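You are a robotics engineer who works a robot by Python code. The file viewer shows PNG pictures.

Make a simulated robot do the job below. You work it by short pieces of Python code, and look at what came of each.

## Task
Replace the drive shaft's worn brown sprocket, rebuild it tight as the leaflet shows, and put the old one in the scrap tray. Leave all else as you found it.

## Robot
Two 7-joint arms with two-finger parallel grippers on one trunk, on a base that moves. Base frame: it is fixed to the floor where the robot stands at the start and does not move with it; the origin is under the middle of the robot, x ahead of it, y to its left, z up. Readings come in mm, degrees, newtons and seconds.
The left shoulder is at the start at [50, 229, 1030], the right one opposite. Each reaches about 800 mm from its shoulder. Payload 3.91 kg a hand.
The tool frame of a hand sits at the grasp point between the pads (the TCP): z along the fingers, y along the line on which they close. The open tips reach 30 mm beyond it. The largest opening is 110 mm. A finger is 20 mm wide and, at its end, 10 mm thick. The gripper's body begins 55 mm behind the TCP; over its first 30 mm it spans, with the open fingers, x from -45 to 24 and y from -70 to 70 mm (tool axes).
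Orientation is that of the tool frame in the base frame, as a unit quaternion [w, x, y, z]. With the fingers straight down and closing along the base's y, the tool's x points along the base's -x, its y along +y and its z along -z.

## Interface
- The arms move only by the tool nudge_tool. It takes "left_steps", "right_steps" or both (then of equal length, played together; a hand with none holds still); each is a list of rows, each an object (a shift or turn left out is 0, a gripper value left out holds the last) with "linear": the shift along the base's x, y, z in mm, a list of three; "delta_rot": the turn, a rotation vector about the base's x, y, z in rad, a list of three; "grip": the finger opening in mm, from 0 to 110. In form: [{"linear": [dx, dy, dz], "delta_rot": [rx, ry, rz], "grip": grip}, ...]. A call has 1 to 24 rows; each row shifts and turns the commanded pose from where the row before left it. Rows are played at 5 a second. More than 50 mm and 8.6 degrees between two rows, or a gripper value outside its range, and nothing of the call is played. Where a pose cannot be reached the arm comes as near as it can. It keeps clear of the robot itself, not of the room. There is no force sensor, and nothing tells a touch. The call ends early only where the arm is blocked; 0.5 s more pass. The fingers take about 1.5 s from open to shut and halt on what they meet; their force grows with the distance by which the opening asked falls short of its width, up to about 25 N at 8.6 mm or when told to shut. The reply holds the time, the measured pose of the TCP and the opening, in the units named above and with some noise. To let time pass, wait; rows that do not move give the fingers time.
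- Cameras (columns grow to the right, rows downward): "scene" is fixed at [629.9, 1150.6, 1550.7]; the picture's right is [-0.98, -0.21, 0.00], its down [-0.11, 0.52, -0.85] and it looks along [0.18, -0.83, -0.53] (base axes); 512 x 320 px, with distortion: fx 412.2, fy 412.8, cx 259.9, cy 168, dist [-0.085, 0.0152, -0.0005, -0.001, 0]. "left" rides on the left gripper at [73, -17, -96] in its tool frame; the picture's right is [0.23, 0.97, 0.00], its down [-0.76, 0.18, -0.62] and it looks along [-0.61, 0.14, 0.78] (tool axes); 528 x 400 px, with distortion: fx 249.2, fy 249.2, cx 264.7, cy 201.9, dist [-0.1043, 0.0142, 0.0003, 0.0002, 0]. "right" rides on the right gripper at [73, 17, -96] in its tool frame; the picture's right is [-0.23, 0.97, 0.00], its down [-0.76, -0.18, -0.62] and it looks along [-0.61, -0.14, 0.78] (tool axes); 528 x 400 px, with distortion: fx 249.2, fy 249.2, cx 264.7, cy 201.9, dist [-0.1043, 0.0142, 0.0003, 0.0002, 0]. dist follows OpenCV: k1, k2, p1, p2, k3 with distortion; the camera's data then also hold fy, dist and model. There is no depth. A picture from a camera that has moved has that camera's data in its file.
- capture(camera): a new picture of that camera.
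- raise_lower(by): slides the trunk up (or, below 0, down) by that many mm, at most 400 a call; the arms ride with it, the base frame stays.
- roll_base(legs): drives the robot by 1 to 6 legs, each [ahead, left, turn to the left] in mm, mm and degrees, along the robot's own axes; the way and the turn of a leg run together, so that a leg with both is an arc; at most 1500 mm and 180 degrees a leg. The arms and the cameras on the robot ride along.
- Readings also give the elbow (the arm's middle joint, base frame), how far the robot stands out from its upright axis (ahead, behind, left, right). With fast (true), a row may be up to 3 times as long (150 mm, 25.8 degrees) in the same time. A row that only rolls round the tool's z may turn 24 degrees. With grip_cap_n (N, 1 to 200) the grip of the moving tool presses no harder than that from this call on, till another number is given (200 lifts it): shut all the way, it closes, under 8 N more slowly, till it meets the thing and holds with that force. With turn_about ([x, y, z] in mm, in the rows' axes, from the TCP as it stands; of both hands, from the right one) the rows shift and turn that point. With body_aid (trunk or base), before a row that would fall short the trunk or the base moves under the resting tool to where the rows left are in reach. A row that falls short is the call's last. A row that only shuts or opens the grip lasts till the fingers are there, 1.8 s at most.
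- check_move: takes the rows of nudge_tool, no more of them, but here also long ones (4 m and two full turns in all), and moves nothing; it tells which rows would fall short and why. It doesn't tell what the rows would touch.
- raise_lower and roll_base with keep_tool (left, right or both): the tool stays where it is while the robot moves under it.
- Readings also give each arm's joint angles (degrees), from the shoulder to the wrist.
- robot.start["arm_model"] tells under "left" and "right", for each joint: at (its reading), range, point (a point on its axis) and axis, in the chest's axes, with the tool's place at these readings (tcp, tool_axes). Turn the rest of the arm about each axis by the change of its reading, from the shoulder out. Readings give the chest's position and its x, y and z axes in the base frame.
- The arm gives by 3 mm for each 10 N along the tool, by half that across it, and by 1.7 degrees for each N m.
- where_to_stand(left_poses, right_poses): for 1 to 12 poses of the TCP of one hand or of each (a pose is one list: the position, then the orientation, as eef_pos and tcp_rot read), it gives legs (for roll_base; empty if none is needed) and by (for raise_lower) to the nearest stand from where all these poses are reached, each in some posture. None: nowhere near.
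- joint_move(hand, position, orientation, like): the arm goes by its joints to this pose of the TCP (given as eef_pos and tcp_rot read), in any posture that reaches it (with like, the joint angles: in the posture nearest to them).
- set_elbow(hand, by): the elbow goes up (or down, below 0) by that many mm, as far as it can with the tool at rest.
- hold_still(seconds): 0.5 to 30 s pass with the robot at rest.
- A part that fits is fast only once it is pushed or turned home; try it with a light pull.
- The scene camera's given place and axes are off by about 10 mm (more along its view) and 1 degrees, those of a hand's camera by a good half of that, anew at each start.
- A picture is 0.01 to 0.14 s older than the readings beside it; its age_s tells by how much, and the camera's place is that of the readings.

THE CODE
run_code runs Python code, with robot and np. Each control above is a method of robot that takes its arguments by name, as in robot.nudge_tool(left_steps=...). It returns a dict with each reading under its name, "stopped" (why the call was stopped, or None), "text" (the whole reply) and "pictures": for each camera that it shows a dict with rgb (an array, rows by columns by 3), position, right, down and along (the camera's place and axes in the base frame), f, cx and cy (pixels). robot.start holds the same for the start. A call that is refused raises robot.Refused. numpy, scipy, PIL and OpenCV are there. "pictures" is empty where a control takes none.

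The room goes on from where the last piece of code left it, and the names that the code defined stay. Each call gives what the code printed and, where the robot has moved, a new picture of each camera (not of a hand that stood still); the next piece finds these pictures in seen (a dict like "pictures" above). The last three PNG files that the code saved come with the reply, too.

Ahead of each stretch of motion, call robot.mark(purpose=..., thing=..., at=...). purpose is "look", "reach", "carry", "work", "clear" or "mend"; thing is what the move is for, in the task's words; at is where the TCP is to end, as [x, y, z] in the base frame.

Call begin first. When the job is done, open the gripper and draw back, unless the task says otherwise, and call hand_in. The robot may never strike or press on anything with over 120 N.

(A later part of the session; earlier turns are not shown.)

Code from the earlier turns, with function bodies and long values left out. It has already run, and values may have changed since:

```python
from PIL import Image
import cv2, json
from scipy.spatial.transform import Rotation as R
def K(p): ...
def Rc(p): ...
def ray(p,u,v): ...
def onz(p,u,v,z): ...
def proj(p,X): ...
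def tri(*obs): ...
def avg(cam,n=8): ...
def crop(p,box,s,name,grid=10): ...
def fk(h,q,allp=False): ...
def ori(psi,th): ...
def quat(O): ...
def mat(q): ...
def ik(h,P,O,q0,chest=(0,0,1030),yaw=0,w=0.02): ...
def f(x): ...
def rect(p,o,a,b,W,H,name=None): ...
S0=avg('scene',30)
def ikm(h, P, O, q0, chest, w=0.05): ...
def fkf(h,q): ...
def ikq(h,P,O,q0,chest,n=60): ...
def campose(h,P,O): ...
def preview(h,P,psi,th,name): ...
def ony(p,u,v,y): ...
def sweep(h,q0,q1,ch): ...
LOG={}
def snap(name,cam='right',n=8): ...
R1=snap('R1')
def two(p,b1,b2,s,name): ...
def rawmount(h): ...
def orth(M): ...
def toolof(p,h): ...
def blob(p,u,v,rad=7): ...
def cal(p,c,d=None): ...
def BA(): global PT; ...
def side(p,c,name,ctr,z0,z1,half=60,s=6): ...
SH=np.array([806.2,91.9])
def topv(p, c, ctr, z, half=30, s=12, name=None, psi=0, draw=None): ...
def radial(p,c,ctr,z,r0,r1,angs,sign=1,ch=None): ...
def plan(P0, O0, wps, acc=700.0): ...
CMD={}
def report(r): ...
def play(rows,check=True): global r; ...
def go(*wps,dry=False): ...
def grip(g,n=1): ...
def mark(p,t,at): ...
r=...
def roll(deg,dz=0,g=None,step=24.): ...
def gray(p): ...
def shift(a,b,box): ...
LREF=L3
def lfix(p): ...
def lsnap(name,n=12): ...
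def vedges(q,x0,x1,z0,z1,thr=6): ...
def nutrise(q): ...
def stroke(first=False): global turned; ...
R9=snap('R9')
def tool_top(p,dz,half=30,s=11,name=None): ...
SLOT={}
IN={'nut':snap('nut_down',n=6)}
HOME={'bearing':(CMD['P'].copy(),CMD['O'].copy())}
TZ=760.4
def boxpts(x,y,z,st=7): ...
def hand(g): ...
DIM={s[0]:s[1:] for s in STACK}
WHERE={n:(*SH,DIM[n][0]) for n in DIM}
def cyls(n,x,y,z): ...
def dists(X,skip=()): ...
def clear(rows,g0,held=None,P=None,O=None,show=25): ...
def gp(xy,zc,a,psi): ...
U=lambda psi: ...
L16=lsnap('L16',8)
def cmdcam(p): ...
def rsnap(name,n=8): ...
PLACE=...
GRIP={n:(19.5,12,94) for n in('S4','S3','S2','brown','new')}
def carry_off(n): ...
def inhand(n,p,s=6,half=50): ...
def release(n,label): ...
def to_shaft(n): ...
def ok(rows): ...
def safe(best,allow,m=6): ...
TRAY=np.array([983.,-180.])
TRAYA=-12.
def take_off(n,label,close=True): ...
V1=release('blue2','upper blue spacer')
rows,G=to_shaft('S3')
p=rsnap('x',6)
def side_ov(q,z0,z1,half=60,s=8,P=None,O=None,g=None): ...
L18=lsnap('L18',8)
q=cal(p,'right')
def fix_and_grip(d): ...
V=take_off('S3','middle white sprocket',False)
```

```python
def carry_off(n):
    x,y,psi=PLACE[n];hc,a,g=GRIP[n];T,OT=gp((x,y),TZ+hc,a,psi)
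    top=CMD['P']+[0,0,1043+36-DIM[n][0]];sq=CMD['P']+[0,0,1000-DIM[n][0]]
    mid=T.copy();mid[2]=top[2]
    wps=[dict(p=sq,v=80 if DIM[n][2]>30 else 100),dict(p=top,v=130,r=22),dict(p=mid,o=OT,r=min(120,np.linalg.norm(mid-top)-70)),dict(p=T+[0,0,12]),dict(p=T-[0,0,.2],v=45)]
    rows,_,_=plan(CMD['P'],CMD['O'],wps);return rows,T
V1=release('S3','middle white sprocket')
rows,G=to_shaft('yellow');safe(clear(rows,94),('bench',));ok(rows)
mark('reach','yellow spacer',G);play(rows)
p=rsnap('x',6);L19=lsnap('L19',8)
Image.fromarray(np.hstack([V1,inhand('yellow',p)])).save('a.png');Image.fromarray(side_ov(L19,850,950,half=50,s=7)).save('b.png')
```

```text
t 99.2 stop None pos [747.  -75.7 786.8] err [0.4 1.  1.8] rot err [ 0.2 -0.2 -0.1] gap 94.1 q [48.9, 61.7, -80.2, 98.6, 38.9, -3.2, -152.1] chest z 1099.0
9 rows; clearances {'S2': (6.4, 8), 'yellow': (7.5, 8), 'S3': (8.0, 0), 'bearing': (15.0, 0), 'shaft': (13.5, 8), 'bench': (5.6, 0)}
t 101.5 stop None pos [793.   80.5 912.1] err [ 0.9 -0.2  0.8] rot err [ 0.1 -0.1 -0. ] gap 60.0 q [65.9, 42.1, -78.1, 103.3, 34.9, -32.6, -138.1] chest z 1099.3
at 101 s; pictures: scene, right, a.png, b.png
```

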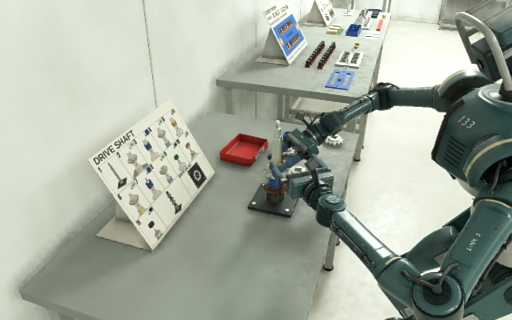

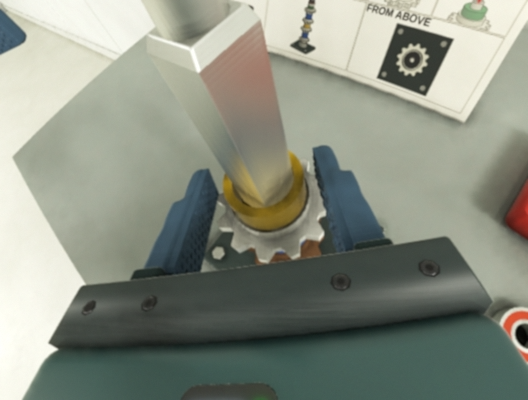

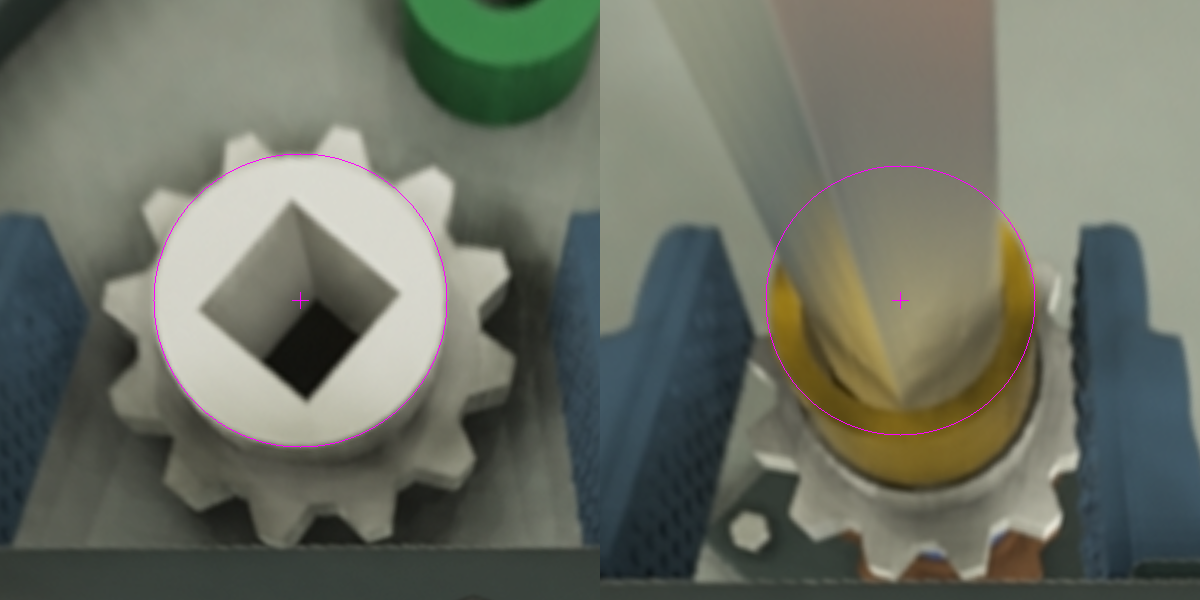

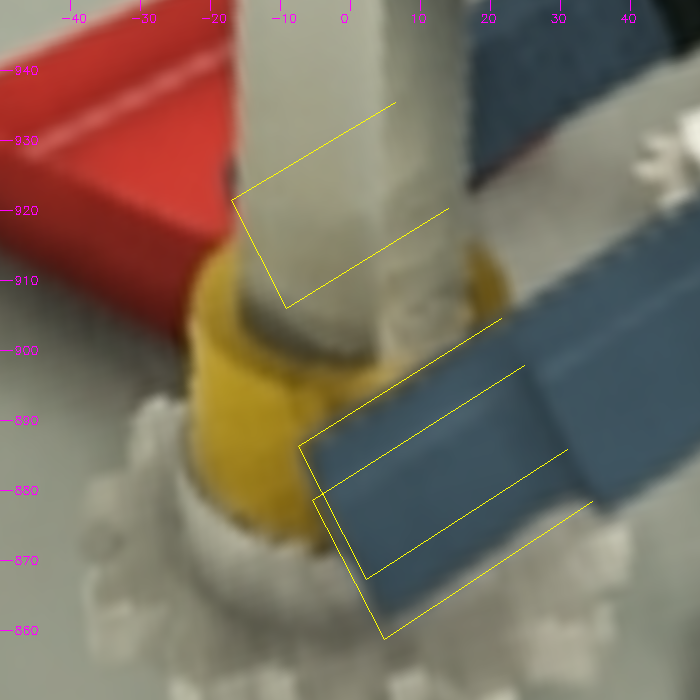

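```python
CMD['P']=CMD['P']+[.6,.3,.9];SLOT['S3'][0][:]+=[.6,.3,.9]
def carry_off(n):
    x,y,psi=PLACE[n];hc,a,g=GRIP[n];T,OT=gp((x,y),TZ+hc,a,psi)
    T[2]+=CMD['P'][2]-gp(SH,DIM[n][0]+hc,a,38.5)[0][2]
    top=CMD['P']+[0,0,1043+36-DIM[n][0]];sq=CMD['P']+[0,0,1000-DIM[n][0]]
    mid=T.copy();mid[2]=top[2]
    wps=[dict(p=sq,v=80 if DIM[n][2]>30 else 100),dict(p=top,v=130,r=22),dict(p=mid,o=OT,r=min(120,np.linalg.norm(mid-top)-70)),dict(p=T+[0,0,12]),dict(p=T-[0,0,.2],v=45)]
    rows,_,_=plan(CMD['P'],CMD['O'],wps);return rows,T
V=take_off('yellow','yellow spacer');Image.fromarray(np.hstack(V)).save('a.png')
```

```text
t 102.5 stop None pos [793.1  80.1 911.8] err [ 0.4 -0.9 -0.4] rot err [ 0.1 -0.1 -0. ] gap 45.0 q [65.8, 42.1, -78.1, 103.3, 34.8, -32.5, -138.1] chest z 1099.3
23 rows; clearances {'S2': (6.6, 0), 'new': (21.9, 22), 'shaft': (5.9, 5), 'bench': (3.3, 22), 'load-S2': (3.1, 0), 'load-shaft': (6.0, 5), 'load-bench': (-0.2, 22)}
right hand would fall short: row 14, 15, 16 (row 14: joint 7 at its end (1 is at the shoulder); short by 46.0 mm and 1.0 degrees; another posture of the arm reaches the last pose; with body_aid the robot looks for a place from which the rows are in reach)
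Traceback (most recent call last):
  File "code54", line 10, in <module>
    V=take_off('yellow','yellow spacer');Image.fromarray(np.hstack(V)).save('a.png')
  File "code49", line 6, in take_off
    rows,T=carry_off(n);b=clear(rows,g,held=(n,WHERE[n]));safe(b,('bench','shaft','load-bench','load-shaft')+tuple('load-'+k for k,w in WHERE.items() if w and abs(w[0]-SH[0])<1));ok(rows)
                                                                                                                                                                                   ~~^^^^^^
  File "code47", line 14, in ok
    if 'every row is in reach' not in t: print(t);raise RuntimeError('reach')
                                                  ^^^^^^^^^^^^^^^^^^^^^^^^^^^
RuntimeError: reach
at 103 s; pictures: scene, right
```

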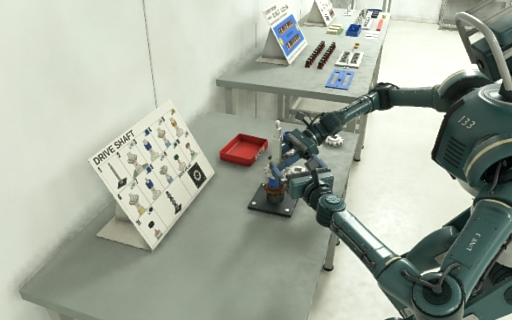

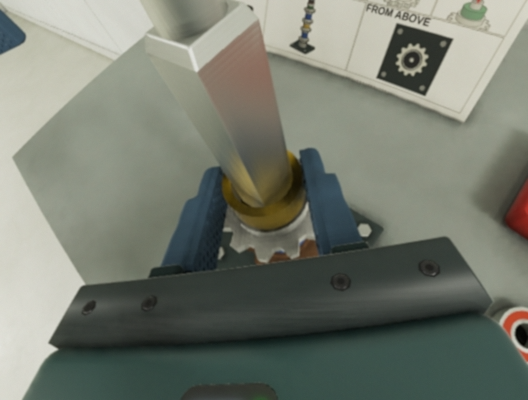

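```python
for psi in(38.5,30,22,15,8,0):
    PLACE['yellow']=(735,-165,psi);rows,T=carry_off('yellow');print(psi,robot.check_move(right_steps=rows[:24])['text'][:150]);clear(rows,45,held=('yellow',WHERE['yellow']),show=20)
```

```text
38.5 right hand would fall short: row 14, 15, 16 (row 14: joint 7 at its end (1 is at the shoulder); short by 46.0 mm and 1.0 degrees; another posture of t
23 rows; clearances {'S2': (6.6, 0), 'shaft': (5.9, 5), 'bench': (3.3, 22), 'load-S2': (3.1, 0), 'load-shaft': (6.0, 5), 'load-bench': (-0.2, 22)}
30 right hand would fall short: row 16 (row 16: joint 7 at its end (1 is at the shoulder); short by 34.0 mm and 1.0 degrees; another posture of the arm r
23 rows; clearances {'S2': (6.6, 0), 'shaft': (5.9, 5), 'bench': (3.3, 22), 'load-S2': (3.1, 0), 'load-shaft': (6.0, 5), 'load-bench': (-0.2, 22)}
22 every row is in reach
23 rows; clearances {'S2': (6.6, 0), 'shaft': (5.9, 5), 'bench': (3.3, 22), 'load-S2': (3.1, 0), 'load-shaft': (6.0, 5), 'load-bench': (-0.2, 22)}
15 every row is in reach
23 rows; clearances {'S2': (6.6, 0), 'shaft': (5.9, 5), 'bench': (3.3, 22), 'load-S2': (3.1, 0), 'load-shaft': (6.0, 5), 'load-bench': (-0.2, 22)}
8 every row is in reach
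23 rows; clearances {'S2': (6.6, 0), 'shaft': (5.9, 5), 'bench': (3.3, 22), 'load-S2': (3.1, 0), 'load-shaft': (6.0, 5), 'load-bench': (-0.2, 22)}
0 every row is in reach
23 rows; clearances {'S2': (6.6, 0), 'shaft': (5.9, 5), 'bench': (3.3, 22), 'load-S2': (3.1, 0), 'load-shaft': (6.0, 5), 'load-bench': (-0.2, 22)}
at 103 s; pictures: scene
```

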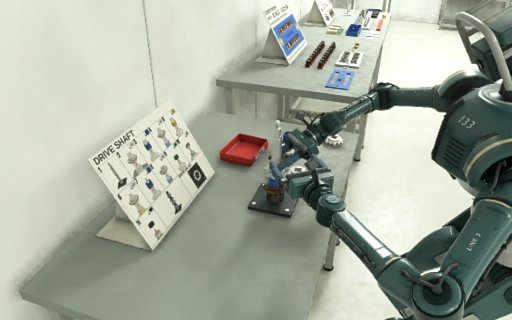

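```python
PLACE['yellow']=(735,-168,15)
V=take_off('yellow','yellow spacer',False);Image.fromarray(np.hstack(V)).save('a.png')
```

```text
23 rows; clearances {'S2': (6.6, 0), 'shaft': (5.9, 5), 'bench': (3.3, 22), 'load-S2': (3.1, 0), 'load-shaft': (6.0, 5), 'load-bench': (-0.2, 22)}
t 107.8 stop None pos [ 718.4 -171.9  786.9] err [0.8 0.8 1. ] rot err [ 0.1  0.3 -0.1] gap 45.0 q [40.2, 72.6, -77.0, 107.8, -24.9, -22.5, -79.6] chest z 1101.2
at 108 s; pictures: scene, right, a.png
```

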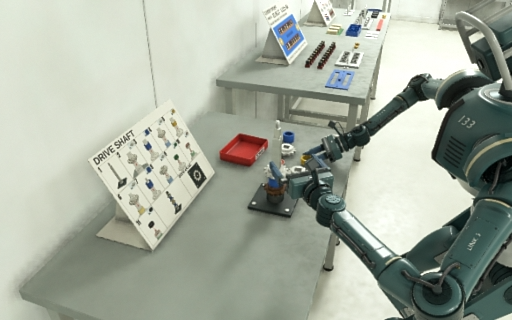

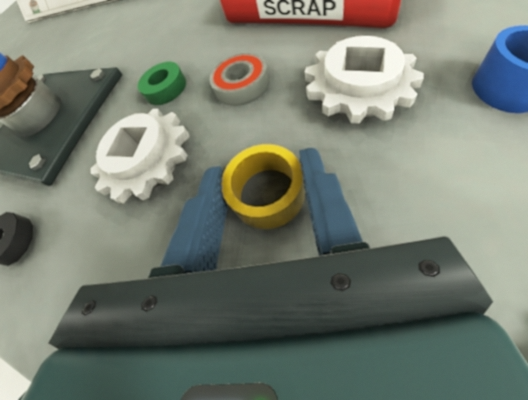

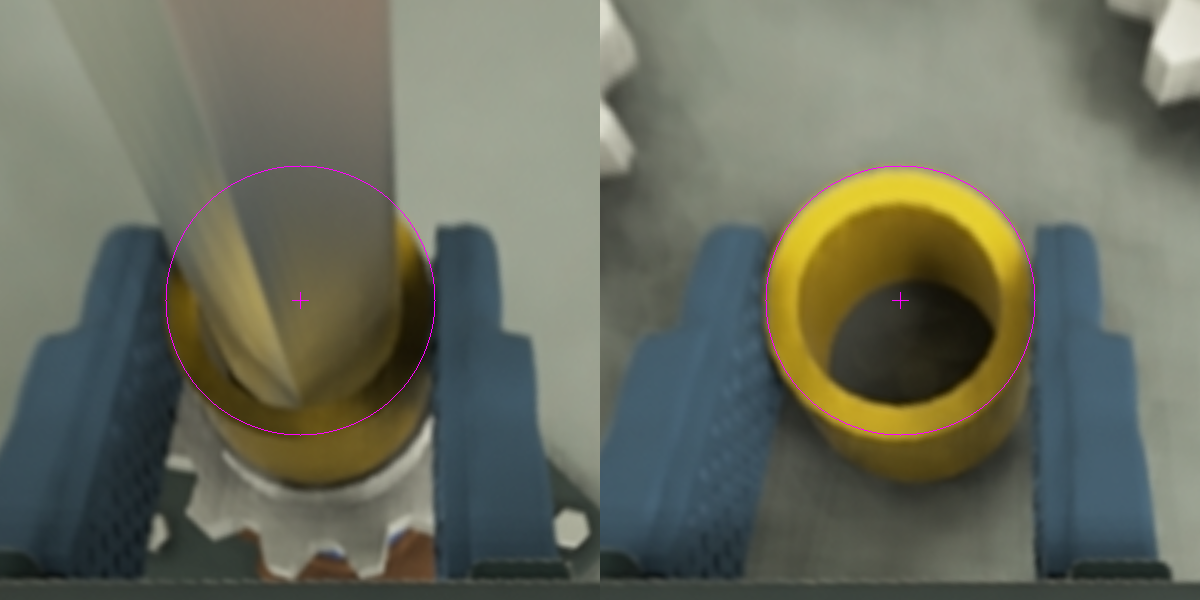

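```python
V1=release('yellow','yellow spacer')
rows,G=to_shaft('S2');safe(clear(rows,60),('bench',));ok(rows)
mark('reach','lowest white sprocket',G);play(rows)
p=rsnap('x',6)
Image.fromarray(np.hstack([V1,inhand('S2',p)])).save('a.png')
for psi in(38.5,30,22,15):
    PLACE['S2']=(660,-75,psi);rows,T=carry_off('S2');print(psi,len(rows),robot.check_move(right_steps=rows[:24])['text'][:150]);clear(rows,76,held=('S2',WHERE['S2']),show=20)
```

```text
t 108.6 stop None pos [ 718.1 -171.8  788. ] err [0.5 0.9 2.1] rot err [ 0.1  0.3 -0.1] gap 59.6 q [40.3, 72.7, -77.1, 108.0, -24.6, -22.5, -79.8] chest z 1101.2
11 rows; clearances {'blue1': (24.9, 10), 'S2': (8.0, 9), 'yellow': (7.5, 0), 'S3': (20.2, 0), 'bench': (6.6, 0)}
t 111.2 stop None pos [797.9  84.7 884.8] err [ 0.1 -0.5  1.5] rot err [-0.   0.2 -0.2] gap 94.0 q [73.7, 40.7, -92.7, 99.9, 24.3, -26.2, -121.6] chest z 1101.2
38.5 25 every row is in reach
25 rows; clearances {'blue1': (17.9, 0), 'S3': (18.4, 24), 'bench': (2.4, 24), 'load-blue1': (3.4, 0), 'load-S3': (17.2, 23), 'load-shaft': (8.0, 8), 'load-bench': (-0.2, 24)}
30 25 every row is in reach
25 rows; clearances {'blue1': (17.9, 0), 'bench': (2.4, 24), 'load-blue1': (3.4, 0), 'load-S3': (17.3, 23), 'load-shaft': (8.0, 8), 'load-bench': (-0.2, 24)}
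22 25 every row is in reach
25 rows; clearances {'blue1': (17.9, 0), 'bench': (2.4, 24), 'load-blue1': (3.4, 0), 'load-S3': (17.3, 24), 'load-shaft': (8.0, 8), 'load-bench': (-0.2, 24)}
15 25 right hand would fall short: row 18 (row 18: joint 4 at its end (1 is at the shoulder); short by 12.0 mm and 0.0 degrees; another posture of the arm r
25 rows; clearances {'blue1': (17.9, 0), 'bench': (2.4, 24), 'load-blue1': (3.4, 0), 'load-S3': (17.4, 24), 'load-shaft': (8.0, 8), 'load-bench': (-0.2, 24)}
at 111 s; pictures: scene, right, a.png
```

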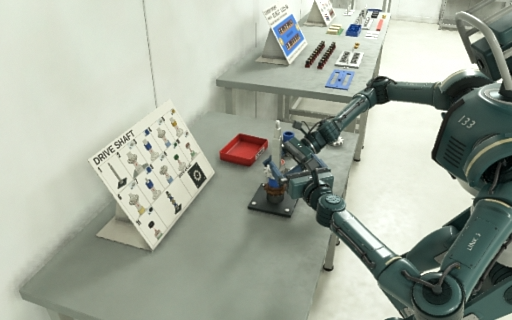

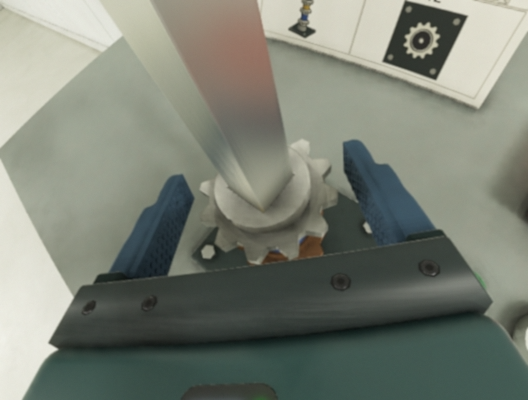

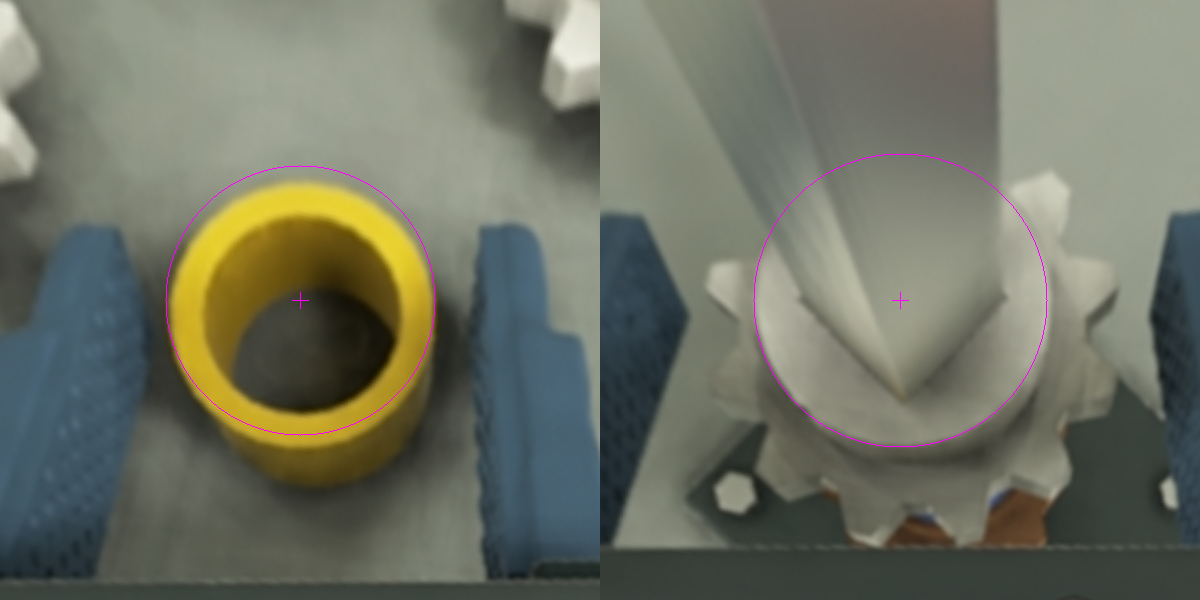

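```python
def carry_off(n):
    x,y,psi=PLACE[n];hc,a,g=GRIP[n];T,OT=gp((x,y),TZ+hc,a,psi)
    T[2]+=CMD['P'][2]-gp(SH,DIM[n][0]+hc,a,38.5)[0][2]-0.7
    top=CMD['P']+[0,0,1043+36-DIM[n][0]];sq=CMD['P']+[0,0,1000-DIM[n][0]]
    mid=T.copy();mid[2]=top[2]
    wps=[dict(p=sq,v=85 if DIM[n][2]>30 else 110),dict(p=top,v=140,r=22),dict(p=mid,o=OT,v=245,r=min(120,np.linalg.norm(mid-top)-70)),dict(p=T+[0,0,10],v=245),dict(p=T,v=50)]
    rows,_,_=plan(CMD['P'],CMD['O'],wps);return rows,T
PLACE['S2']=(660,-75,32)
V=take_off('S2','lowest white sprocket');Image.fromarray(np.hstack(V)).save('a.png')
```

```text
t 112.4 stop None pos [797.8  84.2 884.8] err [ 0.  -1.   1.5] rot err [-0.1  0.2 -0.1] gap 75.4 q [73.7, 40.8, -92.7, 99.9, 24.3, -26.2, -121.6] chest z 1101.2
24 rows; clearances {'blue1': (17.6, 0), 'S3': (23.7, 23), 'shaft': (21.2, 0), 'bench': (1.9, 23), 'load-blue1': (3.5, 0), 'load-S3': (17.5, 22), 'load-shaft': (8.0, 8), 'load-bench': (-0.7, 23)}
t 117.6 stop None pos [650.8 -80.5 784.6] err [-0.1  0.2  0.1] rot err [ 0.1 -0.2  0.1] gap 75.4 q [55.6, 72.8, -101.0, 118.6, -42.6, -22.3, -69.3] chest z 1099.8
at 118 s; pictures: scene, right, a.png
```

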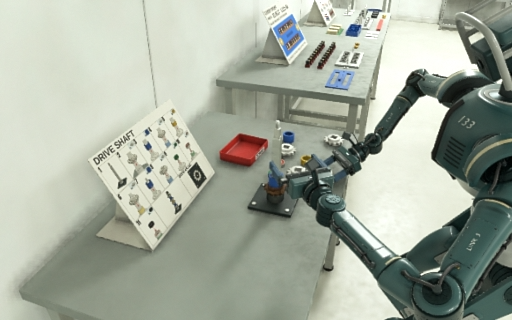

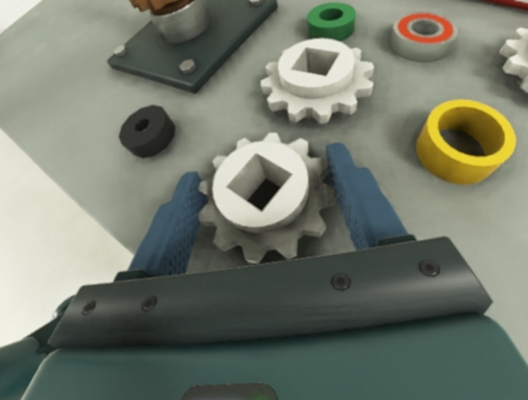

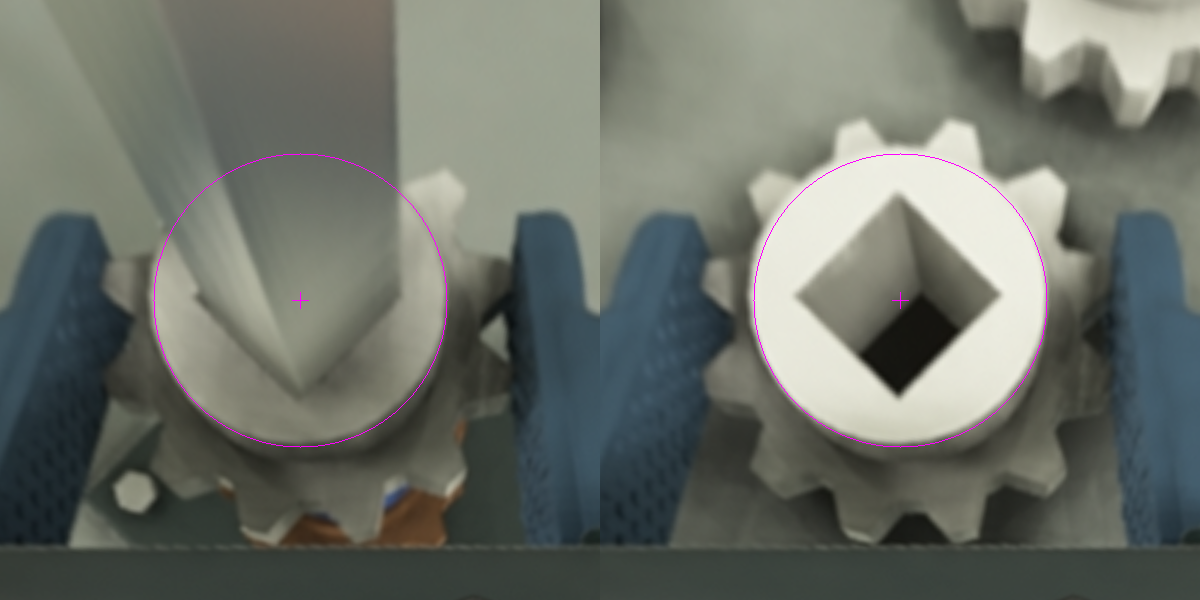

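```python
V1=release('S2','lowest white sprocket')
rows,G=to_shaft('blue1');safe(clear(rows,94),('bench',));ok(rows)
mark('reach','lower blue spacer',G);play(rows)
p=rsnap('x',6)
Image.fromarray(np.hstack([V1,inhand('blue1',p)])).save('a.png')
for psi in(30,20,10,0):
    PLACE['blue1']=(655,-205,psi);rows,T=carry_off('blue1');print(psi,len(rows),robot.check_move(right_steps=rows[:24])['text'][:150]);clear(rows,45,held=('blue1',WHERE['blue1']),show=25)
```

```text
t 118.4 stop None pos [650.7 -80.3 784.6] err [-0.2  0.4  0.1] rot err [ 0.1 -0.2  0.2] gap 94.3 q [55.6, 72.8, -101.0, 118.6, -42.7, -22.4, -69.3] chest z 1099.8
10 rows; clearances {'brown': (8.1, 9), 'blue1': (7.5, 9), 'S2': (8.0, 0), 'S3': (24.7, 0), 'shaft': (13.5, 9), 'bench': (4.7, 0)}
t 120.8 stop None pos [792.1  79.7 854.3] err [-0. -1.  0.] rot err [ 0.1 -0.  -0.2] gap 60.1 q [82.1, 39.0, -109.4, 98.9, 2.0, -22.6, -92.1] chest z 1099.0
30 26 right hand would fall short: row 18, 19 (row 18: joint 3, 7 at its end (1 is at the shoulder); short by 38.0 mm and 1.0 degrees; another posture of th
26 rows; clearances {'brown': (8.8, 0), 'new': (12.5, 25), 'shaft': (6.0, 0), 'bench': (4.9, 25), 'load-brown': (3.1, 0), 'load-shaft': (6.0, 7), 'load-bench': (-0.7, 25)}
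20 26 every row is in reach
26 rows; clearances {'brown': (8.8, 0), 'new': (24.0, 25), 'shaft': (6.0, 0), 'bench': (4.9, 25), 'load-brown': (3.1, 0), 'load-shaft': (6.0, 7), 'load-bench': (-0.7, 25)}
10 26 every row is in reach
26 rows; clearances {'brown': (8.8, 0), 'shaft': (6.0, 0), 'bench': (4.9, 25), 'load-brown': (3.1, 0), 'load-shaft': (6.0, 7), 'load-bench': (-0.7, 25)}
0 26 every row is in reach
26 rows; clearances {'brown': (8.8, 0), 'shaft': (6.0, 0), 'bench': (4.9, 25), 'load-brown': (3.2, 0), 'load-shaft': (6.0, 7), 'load-bench': (-0.7, 25)}
at 121 s; pictures: scene, right, a.png
```

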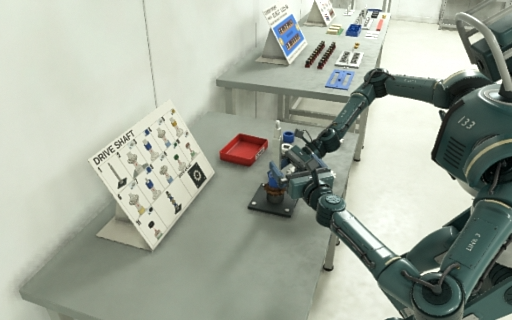

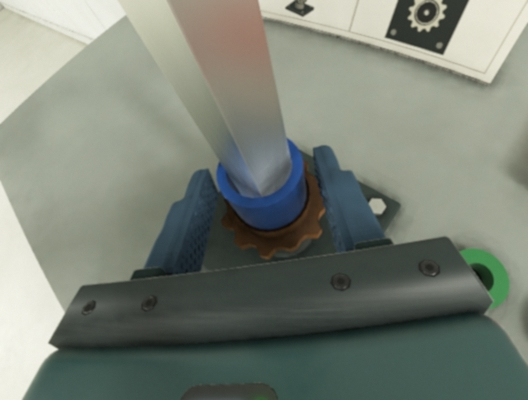

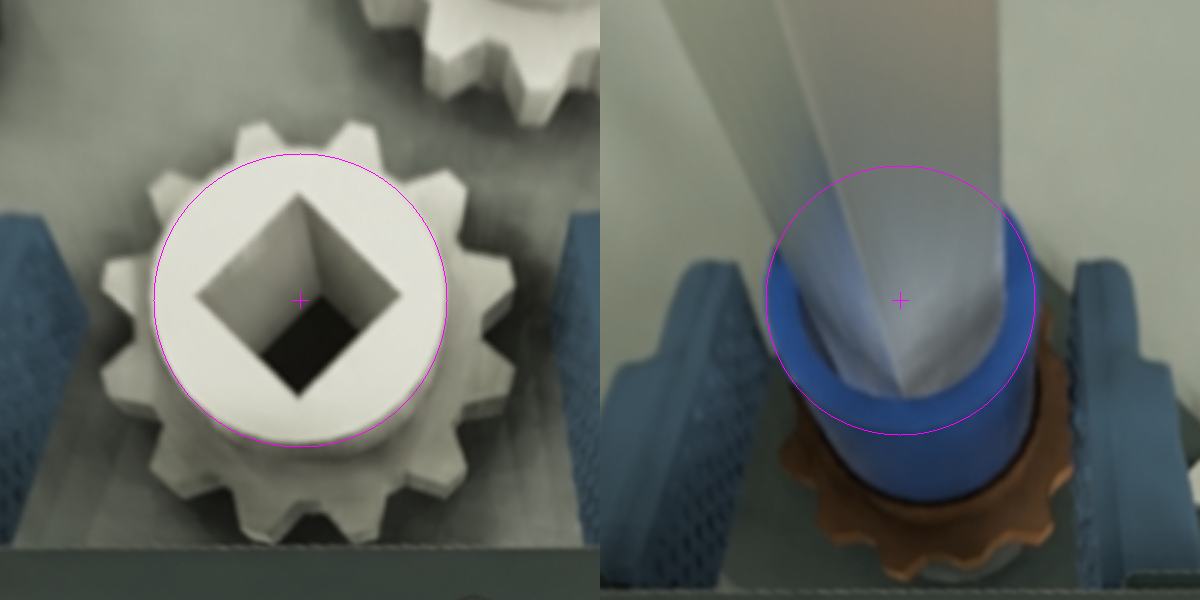

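```python
def carry_off(n):
    x,y,psi=PLACE[n];hc,a,g=GRIP[n];T,OT=gp((x,y),TZ+hc,a,psi)
    T[2]+=CMD['P'][2]-gp(SH,DIM[n][0]+hc,a,38.5)[0][2]-0.5
    top=CMD['P']+[0,0,1043+36-DIM[n][0]];sq=CMD['P']+[0,0,1000-DIM[n][0]]
    mid=T.copy();mid[2]=top[2]-40
    wps=[dict(p=sq,v=85 if DIM[n][2]>30 else 125),dict(p=top,v=140,r=22),dict(p=mid,o=OT,v=245,r=140),dict(p=T+[0,0,10],v=245),dict(p=T,v=50)]
    rows,_,_=plan(CMD['P'],CMD['O'],wps);return rows,T
PLACE['blue1']=(650,-195,10)
V=take_off('blue1','lower blue spacer');Image.fromarray(np.hstack(V)).save('a.png')
```

```text
t 121.9 stop None pos [792.3  79.7 854.6] err [ 0.2 -1.   0.3] rot err [ 0.1 -0.  -0.2] gap 44.8 q [82.1, 39.0, -109.4, 98.9, 2.0, -22.6, -92.1] chest z 1099.0
24 rows; clearances {'brown': (8.9, 0), 'shaft': (5.9, 6), 'bench': (5.1, 23), 'load-brown': (3.3, 0), 'load-shaft': (6.0, 7), 'load-bench': (-0.5, 23)}
t 127.2 stop None pos [ 632.5 -196.9  788.4] err [0.2 1.2 0.7] rot err [-0. -0. -0.] gap 44.8 q [91.0, 82.1, -143.2, 121.3, -45.3, -38.4, -53.4] chest z 1098.3
at 127 s; pictures: scene, right, a.png
```

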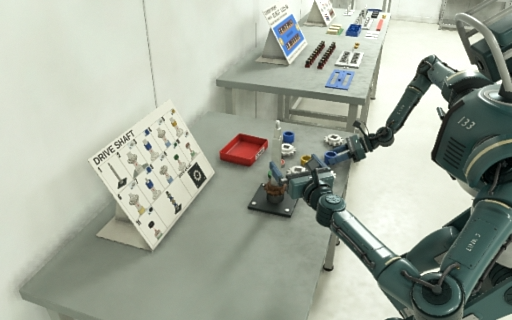

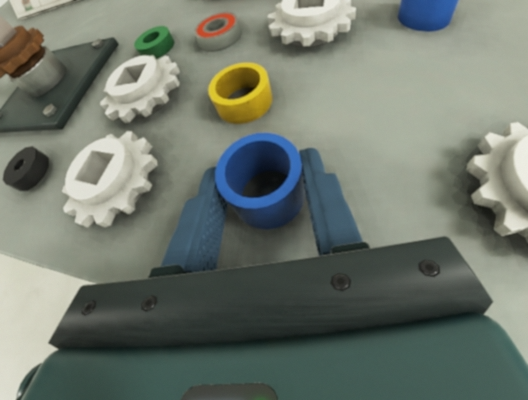

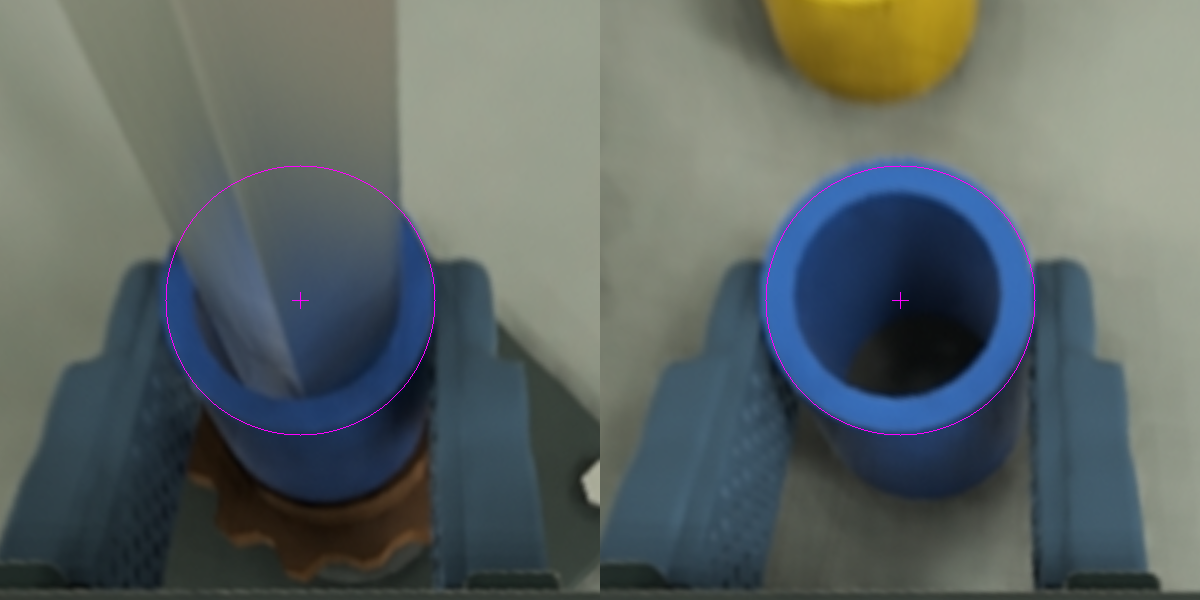

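```python
RN=IN['blue1']
V1=release('blue1','lower blue spacer')
rows,G=to_shaft('brown');safe(clear(rows,60),('bench',));ok(rows)
mark('reach','worn brown sprocket',G);play(rows)
p=rsnap('x',6)
Image.fromarray(np.hstack([V1,np.clip(inhand('brown',p)*1.5,0,255).astype(np.uint8)])).save('a.png')
Image.fromarray(np.hstack([topv(RN,'right',np.array([648,-335.]),TZ+18,half=60,s=5),topv(RN,'right',np.array([648,-335.]),TZ+28,half=60,s=5)])).save('b.png')
```

```text
t 127.7 stop None pos [ 632.9 -195.7  787.7] err [0.6 2.4 0. ] rot err [-0. -0. -0.] gap 59.8 q [91.0, 81.9, -143.2, 121.2, -45.2, -38.4, -53.4] chest z 1098.4
12 rows; clearances {'brown': (10.0, 10), 'blue1': (6.2, 1), 'shaft': (20.5, 11), 'bench': (8.5, 0)}
t 130.5 stop None pos [798.4  85.8 823.5] err [0.6 0.6 0.2] rot err [ 0.1 -0.  -0.2] gap 93.8 q [81.4, 35.3, -114.1, 93.9, -10.7, -21.7, -78.2] chest z 1098.2
at 130 s; pictures: scene, right, a.png, b.png
```

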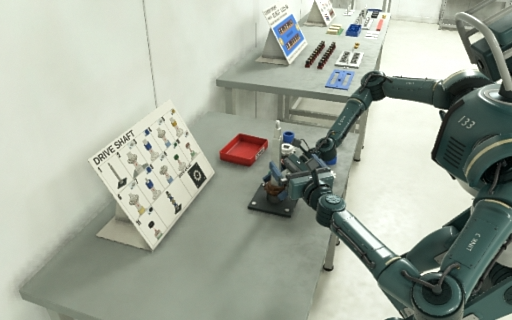

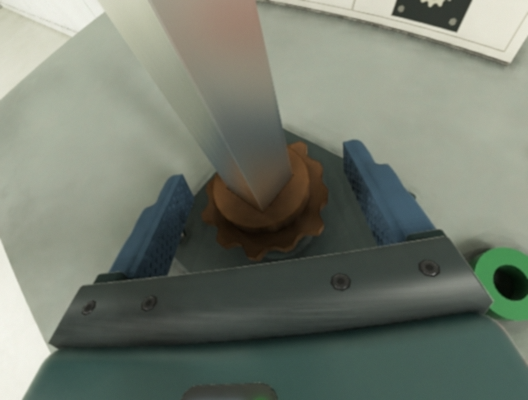

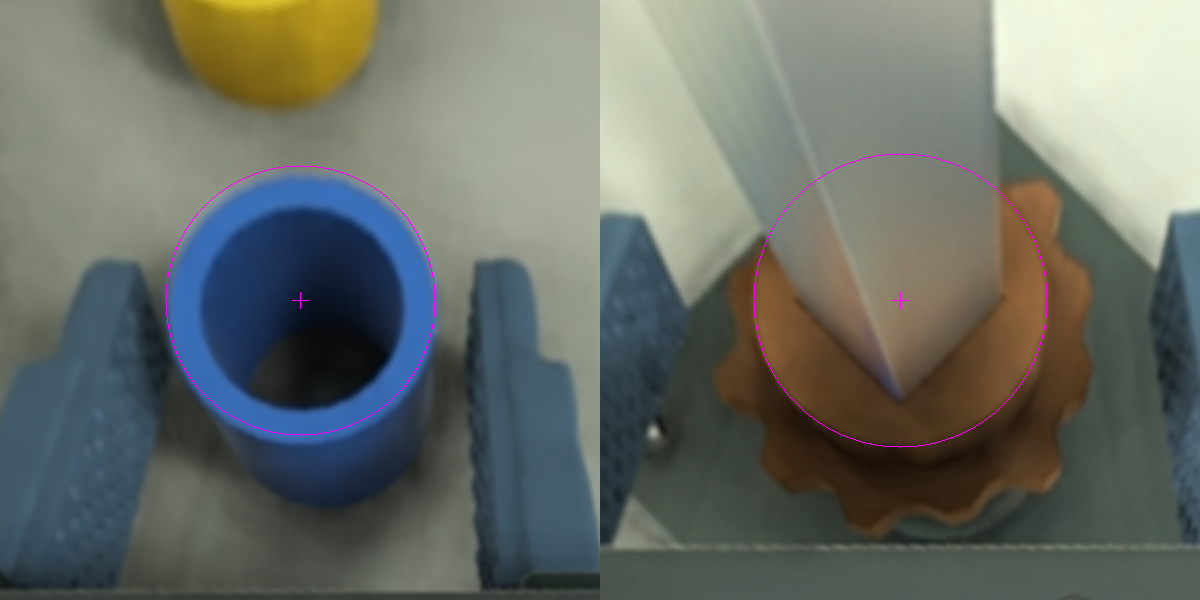

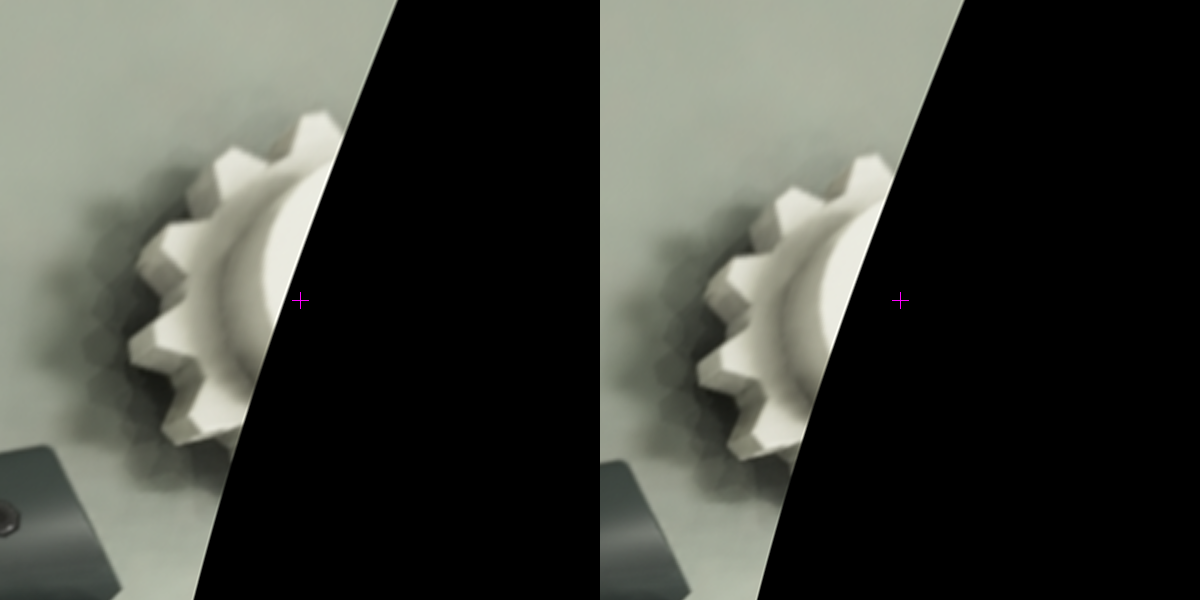

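```python
RB=rsnap('RB',16)
im=topv(RB,'right',SH,816.5,half=45,s=11,psi=38.5,draw=[33,36,39]);Image.fromarray(np.clip(im*1.5,0,255).astype(np.uint8)).save('a.png')
Image.fromarray(np.hstack([topv(S0,'scene',np.array([650,-343.]),TZ+28,half=50,s=6),topv(LREF,'left',np.array([650,-343.]),TZ+28,half=50,s=6)])).save('b.png')
```

```text
at 130 s; pictures: a.png, b.png
```

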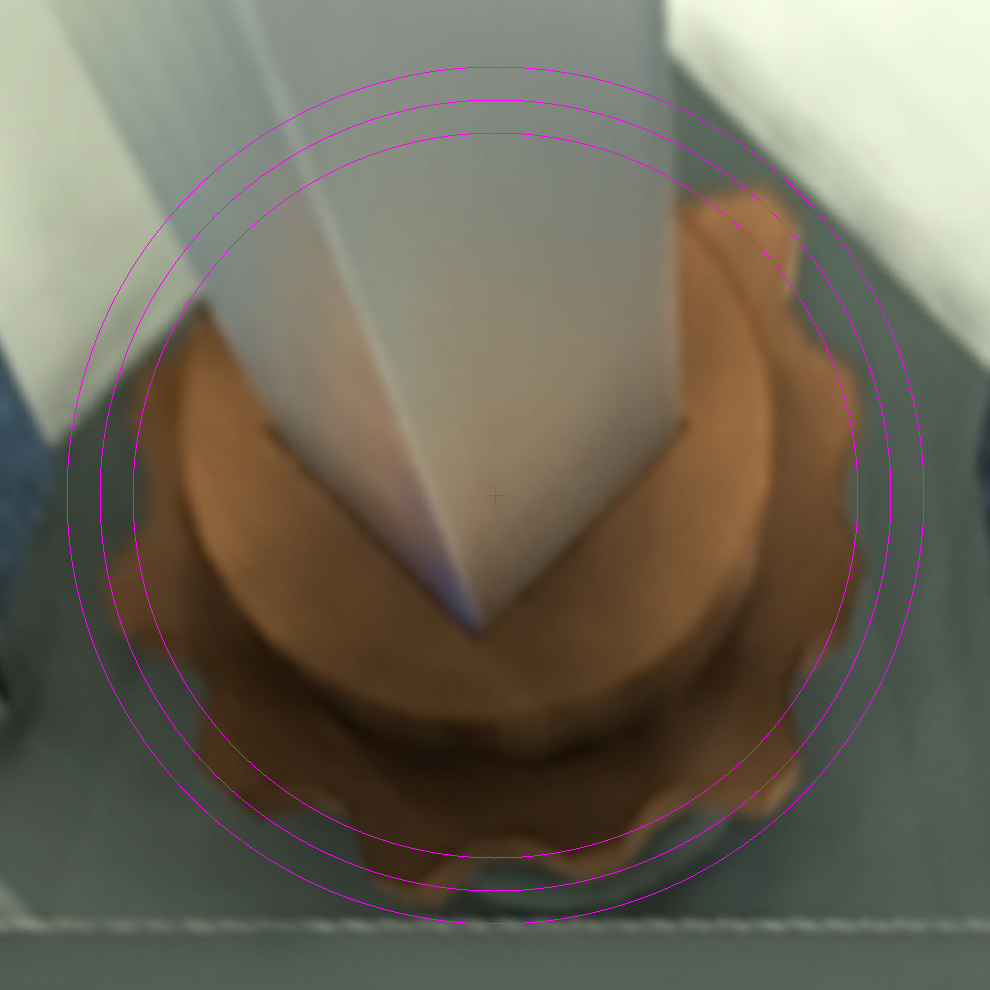

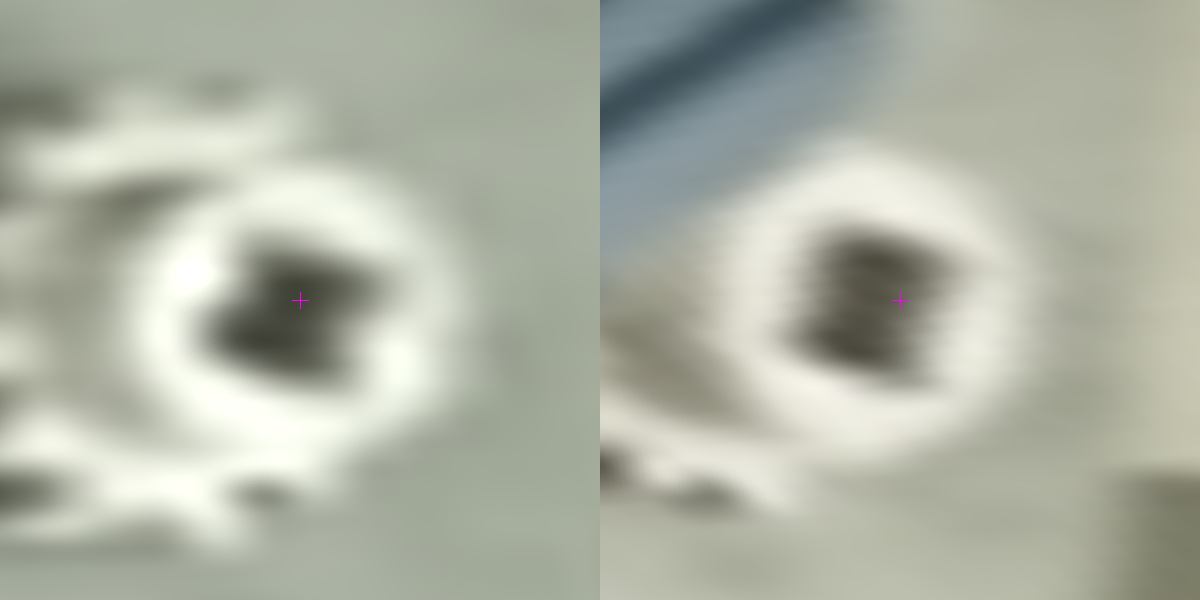

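```python
ims=[]
for z in(786,792):
    ims.append(np.hstack([topv(pp,'right',TRAY,z,half=100,s=2,psi=TRAYA) for pp in(IN['blue2'],R9,R1)]))
Image.fromarray(np.vstack(ims)).save('a.png')
```

```text
at 130 s; pictures: a.png
```

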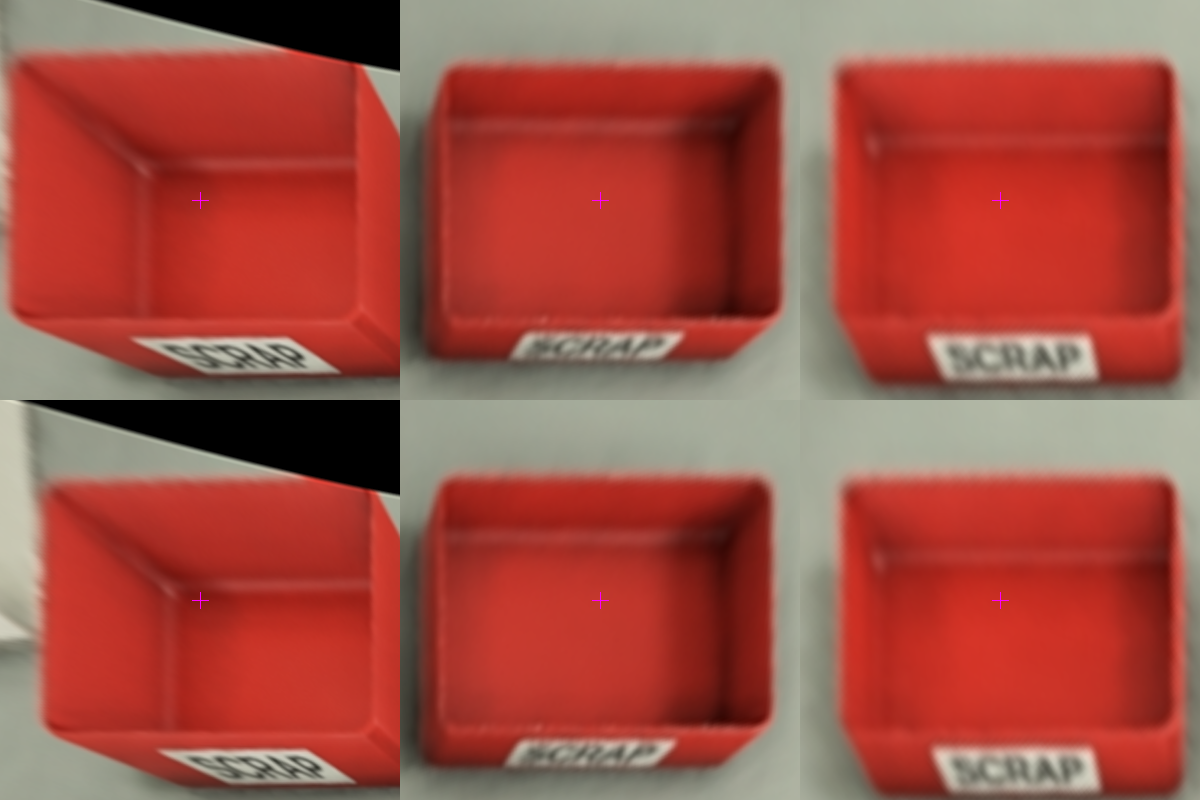

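```python
TRAY=TRAY-2*U(-12)[:2]+3.5*U(-102)[:2]
_d=dists
def dists(X,skip=()):
    out=_d(X,tuple(skip)+('tray',));d=X[:,:2]-TRAY;s=d@U(TRAYA)[:2];t=d@U(TRAYA+90)[:2]
    def bx(cs,ct,hs,ht,z1):
        Q=np.c_[abs(s-cs)-hs,abs(t-ct)-ht,X[:,2]-z1];return np.min(np.linalg.norm(np.maximum(Q,0),axis=1)+np.minimum(Q.max(1),0))
    out['tray']=min(bx(61,0,2,84,792.5),bx(-61,0,2,84,792.5),bx(0,82,63,2,792.5),bx(0,-82,63,2,792.5));out['tray floor']=bx(0,0,63,84,763)
    return out
HOME['brown']=(CMD['P'].copy(),CMD['O'].copy())
play([{'linear':(0.6*U(128.5)).tolist()},{'grip':0.}])
p=rsnap('x',6);V0=inhand('brown',p)
OT=ori(-9,33);T=np.r_[TRAY-3*U(TRAYA)[:2],786.]-12*OT[:,2]
top=CMD['P']+[0,0,1043+36-798.5];sq=CMD['P']+[0,0,1000-798.5]
rows1,P1,O1=plan(CMD['P'],CMD['O'],[dict(p=sq,v=80),dict(p=top,v=140,r=22),dict(p=top+[45,-85,-15],o=ori(25,26),v=245,r=50),dict(p=T+[0,0,130],o=ori(-3,31),v=245,r=70),dict(p=T+[0,0,12],o=OT,v=245),dict(p=T,v=45)])
clear(rows1,r['right_finger_gap'],held=('brown',WHERE['brown']))
def merged(rows,n=24):
    # for check_move only: join rows so that the whole way fits into one check
    rows=[dict(w) for w in rows]
    while len(rows)>n:
        i=int(np.argmin([np.linalg.norm(rows[k]['linear'])+np.linalg.norm(rows[k+1]['linear'])+1000*np.linalg.norm(rows[k]['delta_rot'])+1000*np.linalg.norm(rows[k+1]['delta_rot']) for k in range(len(rows)-1)]))
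        a,b=rows[i],rows.pop(i+1);a['linear']=(np.array(a['linear'])+b['linear']).tolist();a['delta_rot']=(R.from_rotvec(b['delta_rot'])*R.from_rotvec(a['delta_rot'])).as_rotvec().tolist()
    return rows
print(robot.check_move(right_steps=merged(rows1))['text'])
Image.fromarray(V0).save('a.png')
```

```text
t 131.7 stop None pos [798.4  85.9 823.7] err [1.  0.2 0.4] rot err [ 0.2 -0.2 -0.1] gap 75.3 q [81.4, 35.3, -114.1, 94.0, -10.7, -21.9, -78.2] chest z 1098.2
28 rows; clearances {'S4': (23.0, 27), 'shaft': (13.1, 0), 'bench': (7.4, 27), 'tray': (11.3, 27), 'tray floor': (4.8, 27), 'load-shaft': (2.8, 0), 'load-bench': (3.3, 27), 'load-tray': (18.2, 26), 'load-tray floor': (0.7, 27)}
every row is in reach
at 132 s; pictures: scene, right, a.png
```

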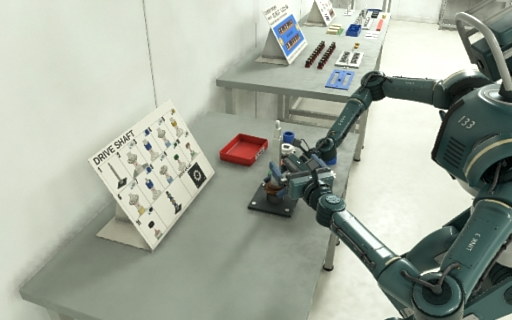

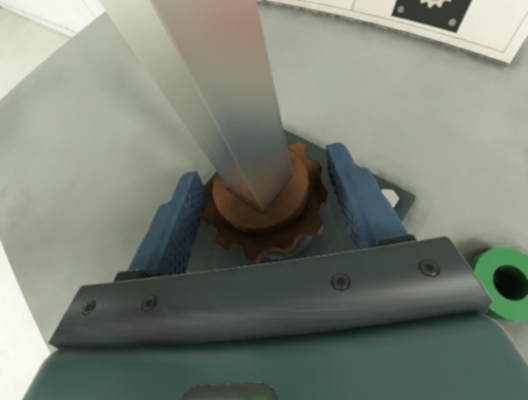

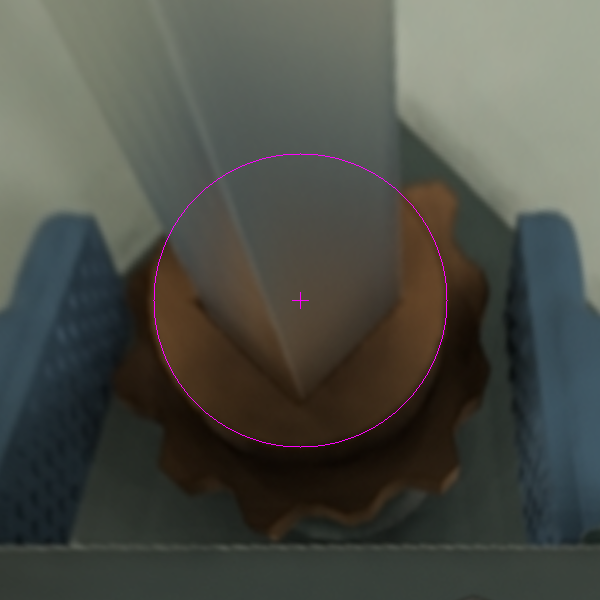

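```python
rows1,P1,O1=plan(CMD['P'],CMD['O'],[dict(p=sq,v=88),dict(p=top,v=150,r=22),dict(p=top+[45,-85,-15],o=ori(25,26),v=245,r=50),dict(p=T+[0,0,140],o=ori(-4,31),v=245,r=70),dict(p=T+[0,0,45],o=OT,v=245)])
clear(rows1,75.3,held=('brown',WHERE['brown']));assert len(rows1)<=24;ok(rows1)
mark('carry','worn brown sprocket, to the scrap tray',T)
play(rows1);L20=lsnap('L20',16)
Image.fromarray(np.hstack([side(L20,'left',None,SH,900,1050,half=40,s=6),side(L20,'left',None,SH,750,900,half=40,s=6)])).save('a.png')
```

```text
25 rows; clearances {'shaft': (13.1, 0), 'load-shaft': (3.0, 0)}
Traceback (most recent call last):
  File "code65", line 3, in <module>
    clear(rows1,75.3,held=('brown',WHERE['brown']));assert len(rows1)<=24;ok(rows1)
                                                           ^^^^^^^^^^^^^^
AssertionError
at 132 s; pictures: none, as the robot has not moved
```

```python
rows1,P1,O1=plan(CMD['P'],CMD['O'],[dict(p=sq,v=92),dict(p=top,v=155,r=22),dict(p=top+[45,-85,-15],o=ori(24,27),v=245,r=50),dict(p=T+[0,0,140],o=ori(-2,31),v=245,r=70),dict(p=T+[0,0,55],o=OT,v=245)])
clear(rows1,75.3,held=('brown',WHERE['brown']));assert len(rows1)<=24;ok(rows1)
mark('carry','worn brown sprocket, to the scrap tray',T)
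play(rows1);L20=lsnap('L20',16)
Image.fromarray(np.hstack([side(L20,'left',None,SH,900,1050,half=40,s=6),side(L20,'left',None,SH,750,900,half=40,s=6)])).save('a.png')
```

```text
25 rows; clearances {'shaft': (13.1, 0), 'load-shaft': (2.9, 0)}
Traceback (most recent call last):
  File "code66", line 3, in <module>
    clear(rows1,75.3,held=('brown',WHERE['brown']));assert len(rows1)<=24;ok(rows1)
                                                           ^^^^^^^^^^^^^^
AssertionError
at 132 s; pictures: none, as the robot has not moved
```

```python
mid=T.copy();mid[2]=top[2]-20
rows1,P1,O1=plan(CMD['P'],CMD['O'],[dict(p=sq,v=90),dict(p=top,v=150,r=22),dict(p=mid,o=ori(5,29),v=245,r=150),dict(p=T+[0,0,70],o=ori(-6,32),v=245)])
safe(clear(rows1,75.3,held=('brown',WHERE['brown'])),('load-shaft',));assert len(rows1)<=24;ok(rows1)
mark('carry','worn brown sprocket, to the scrap tray',T)
play(rows1);L20=lsnap('L20',16)
Image.fromarray(np.hstack([side(L20,'left',None,SH,900,1050,half=40,s=6),side(L20,'left',None,SH,750,900,half=40,s=6)])).save('a.png')
```

```text
26 rows; clearances {'shaft': (13.1, 0), 'load-shaft': (2.9, 0)}
Traceback (most recent call last):
  File "code67", line 4, in <module>
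    safe(clear(rows1,75.3,held=('brown',WHERE['brown'])),('load-shaft',));assert len(rows1)<=24;ok(rows1)
                                                                                 ^^^^^^^^^^^^^^
AssertionError
at 132 s; pictures: none, as the robot has not moved
```

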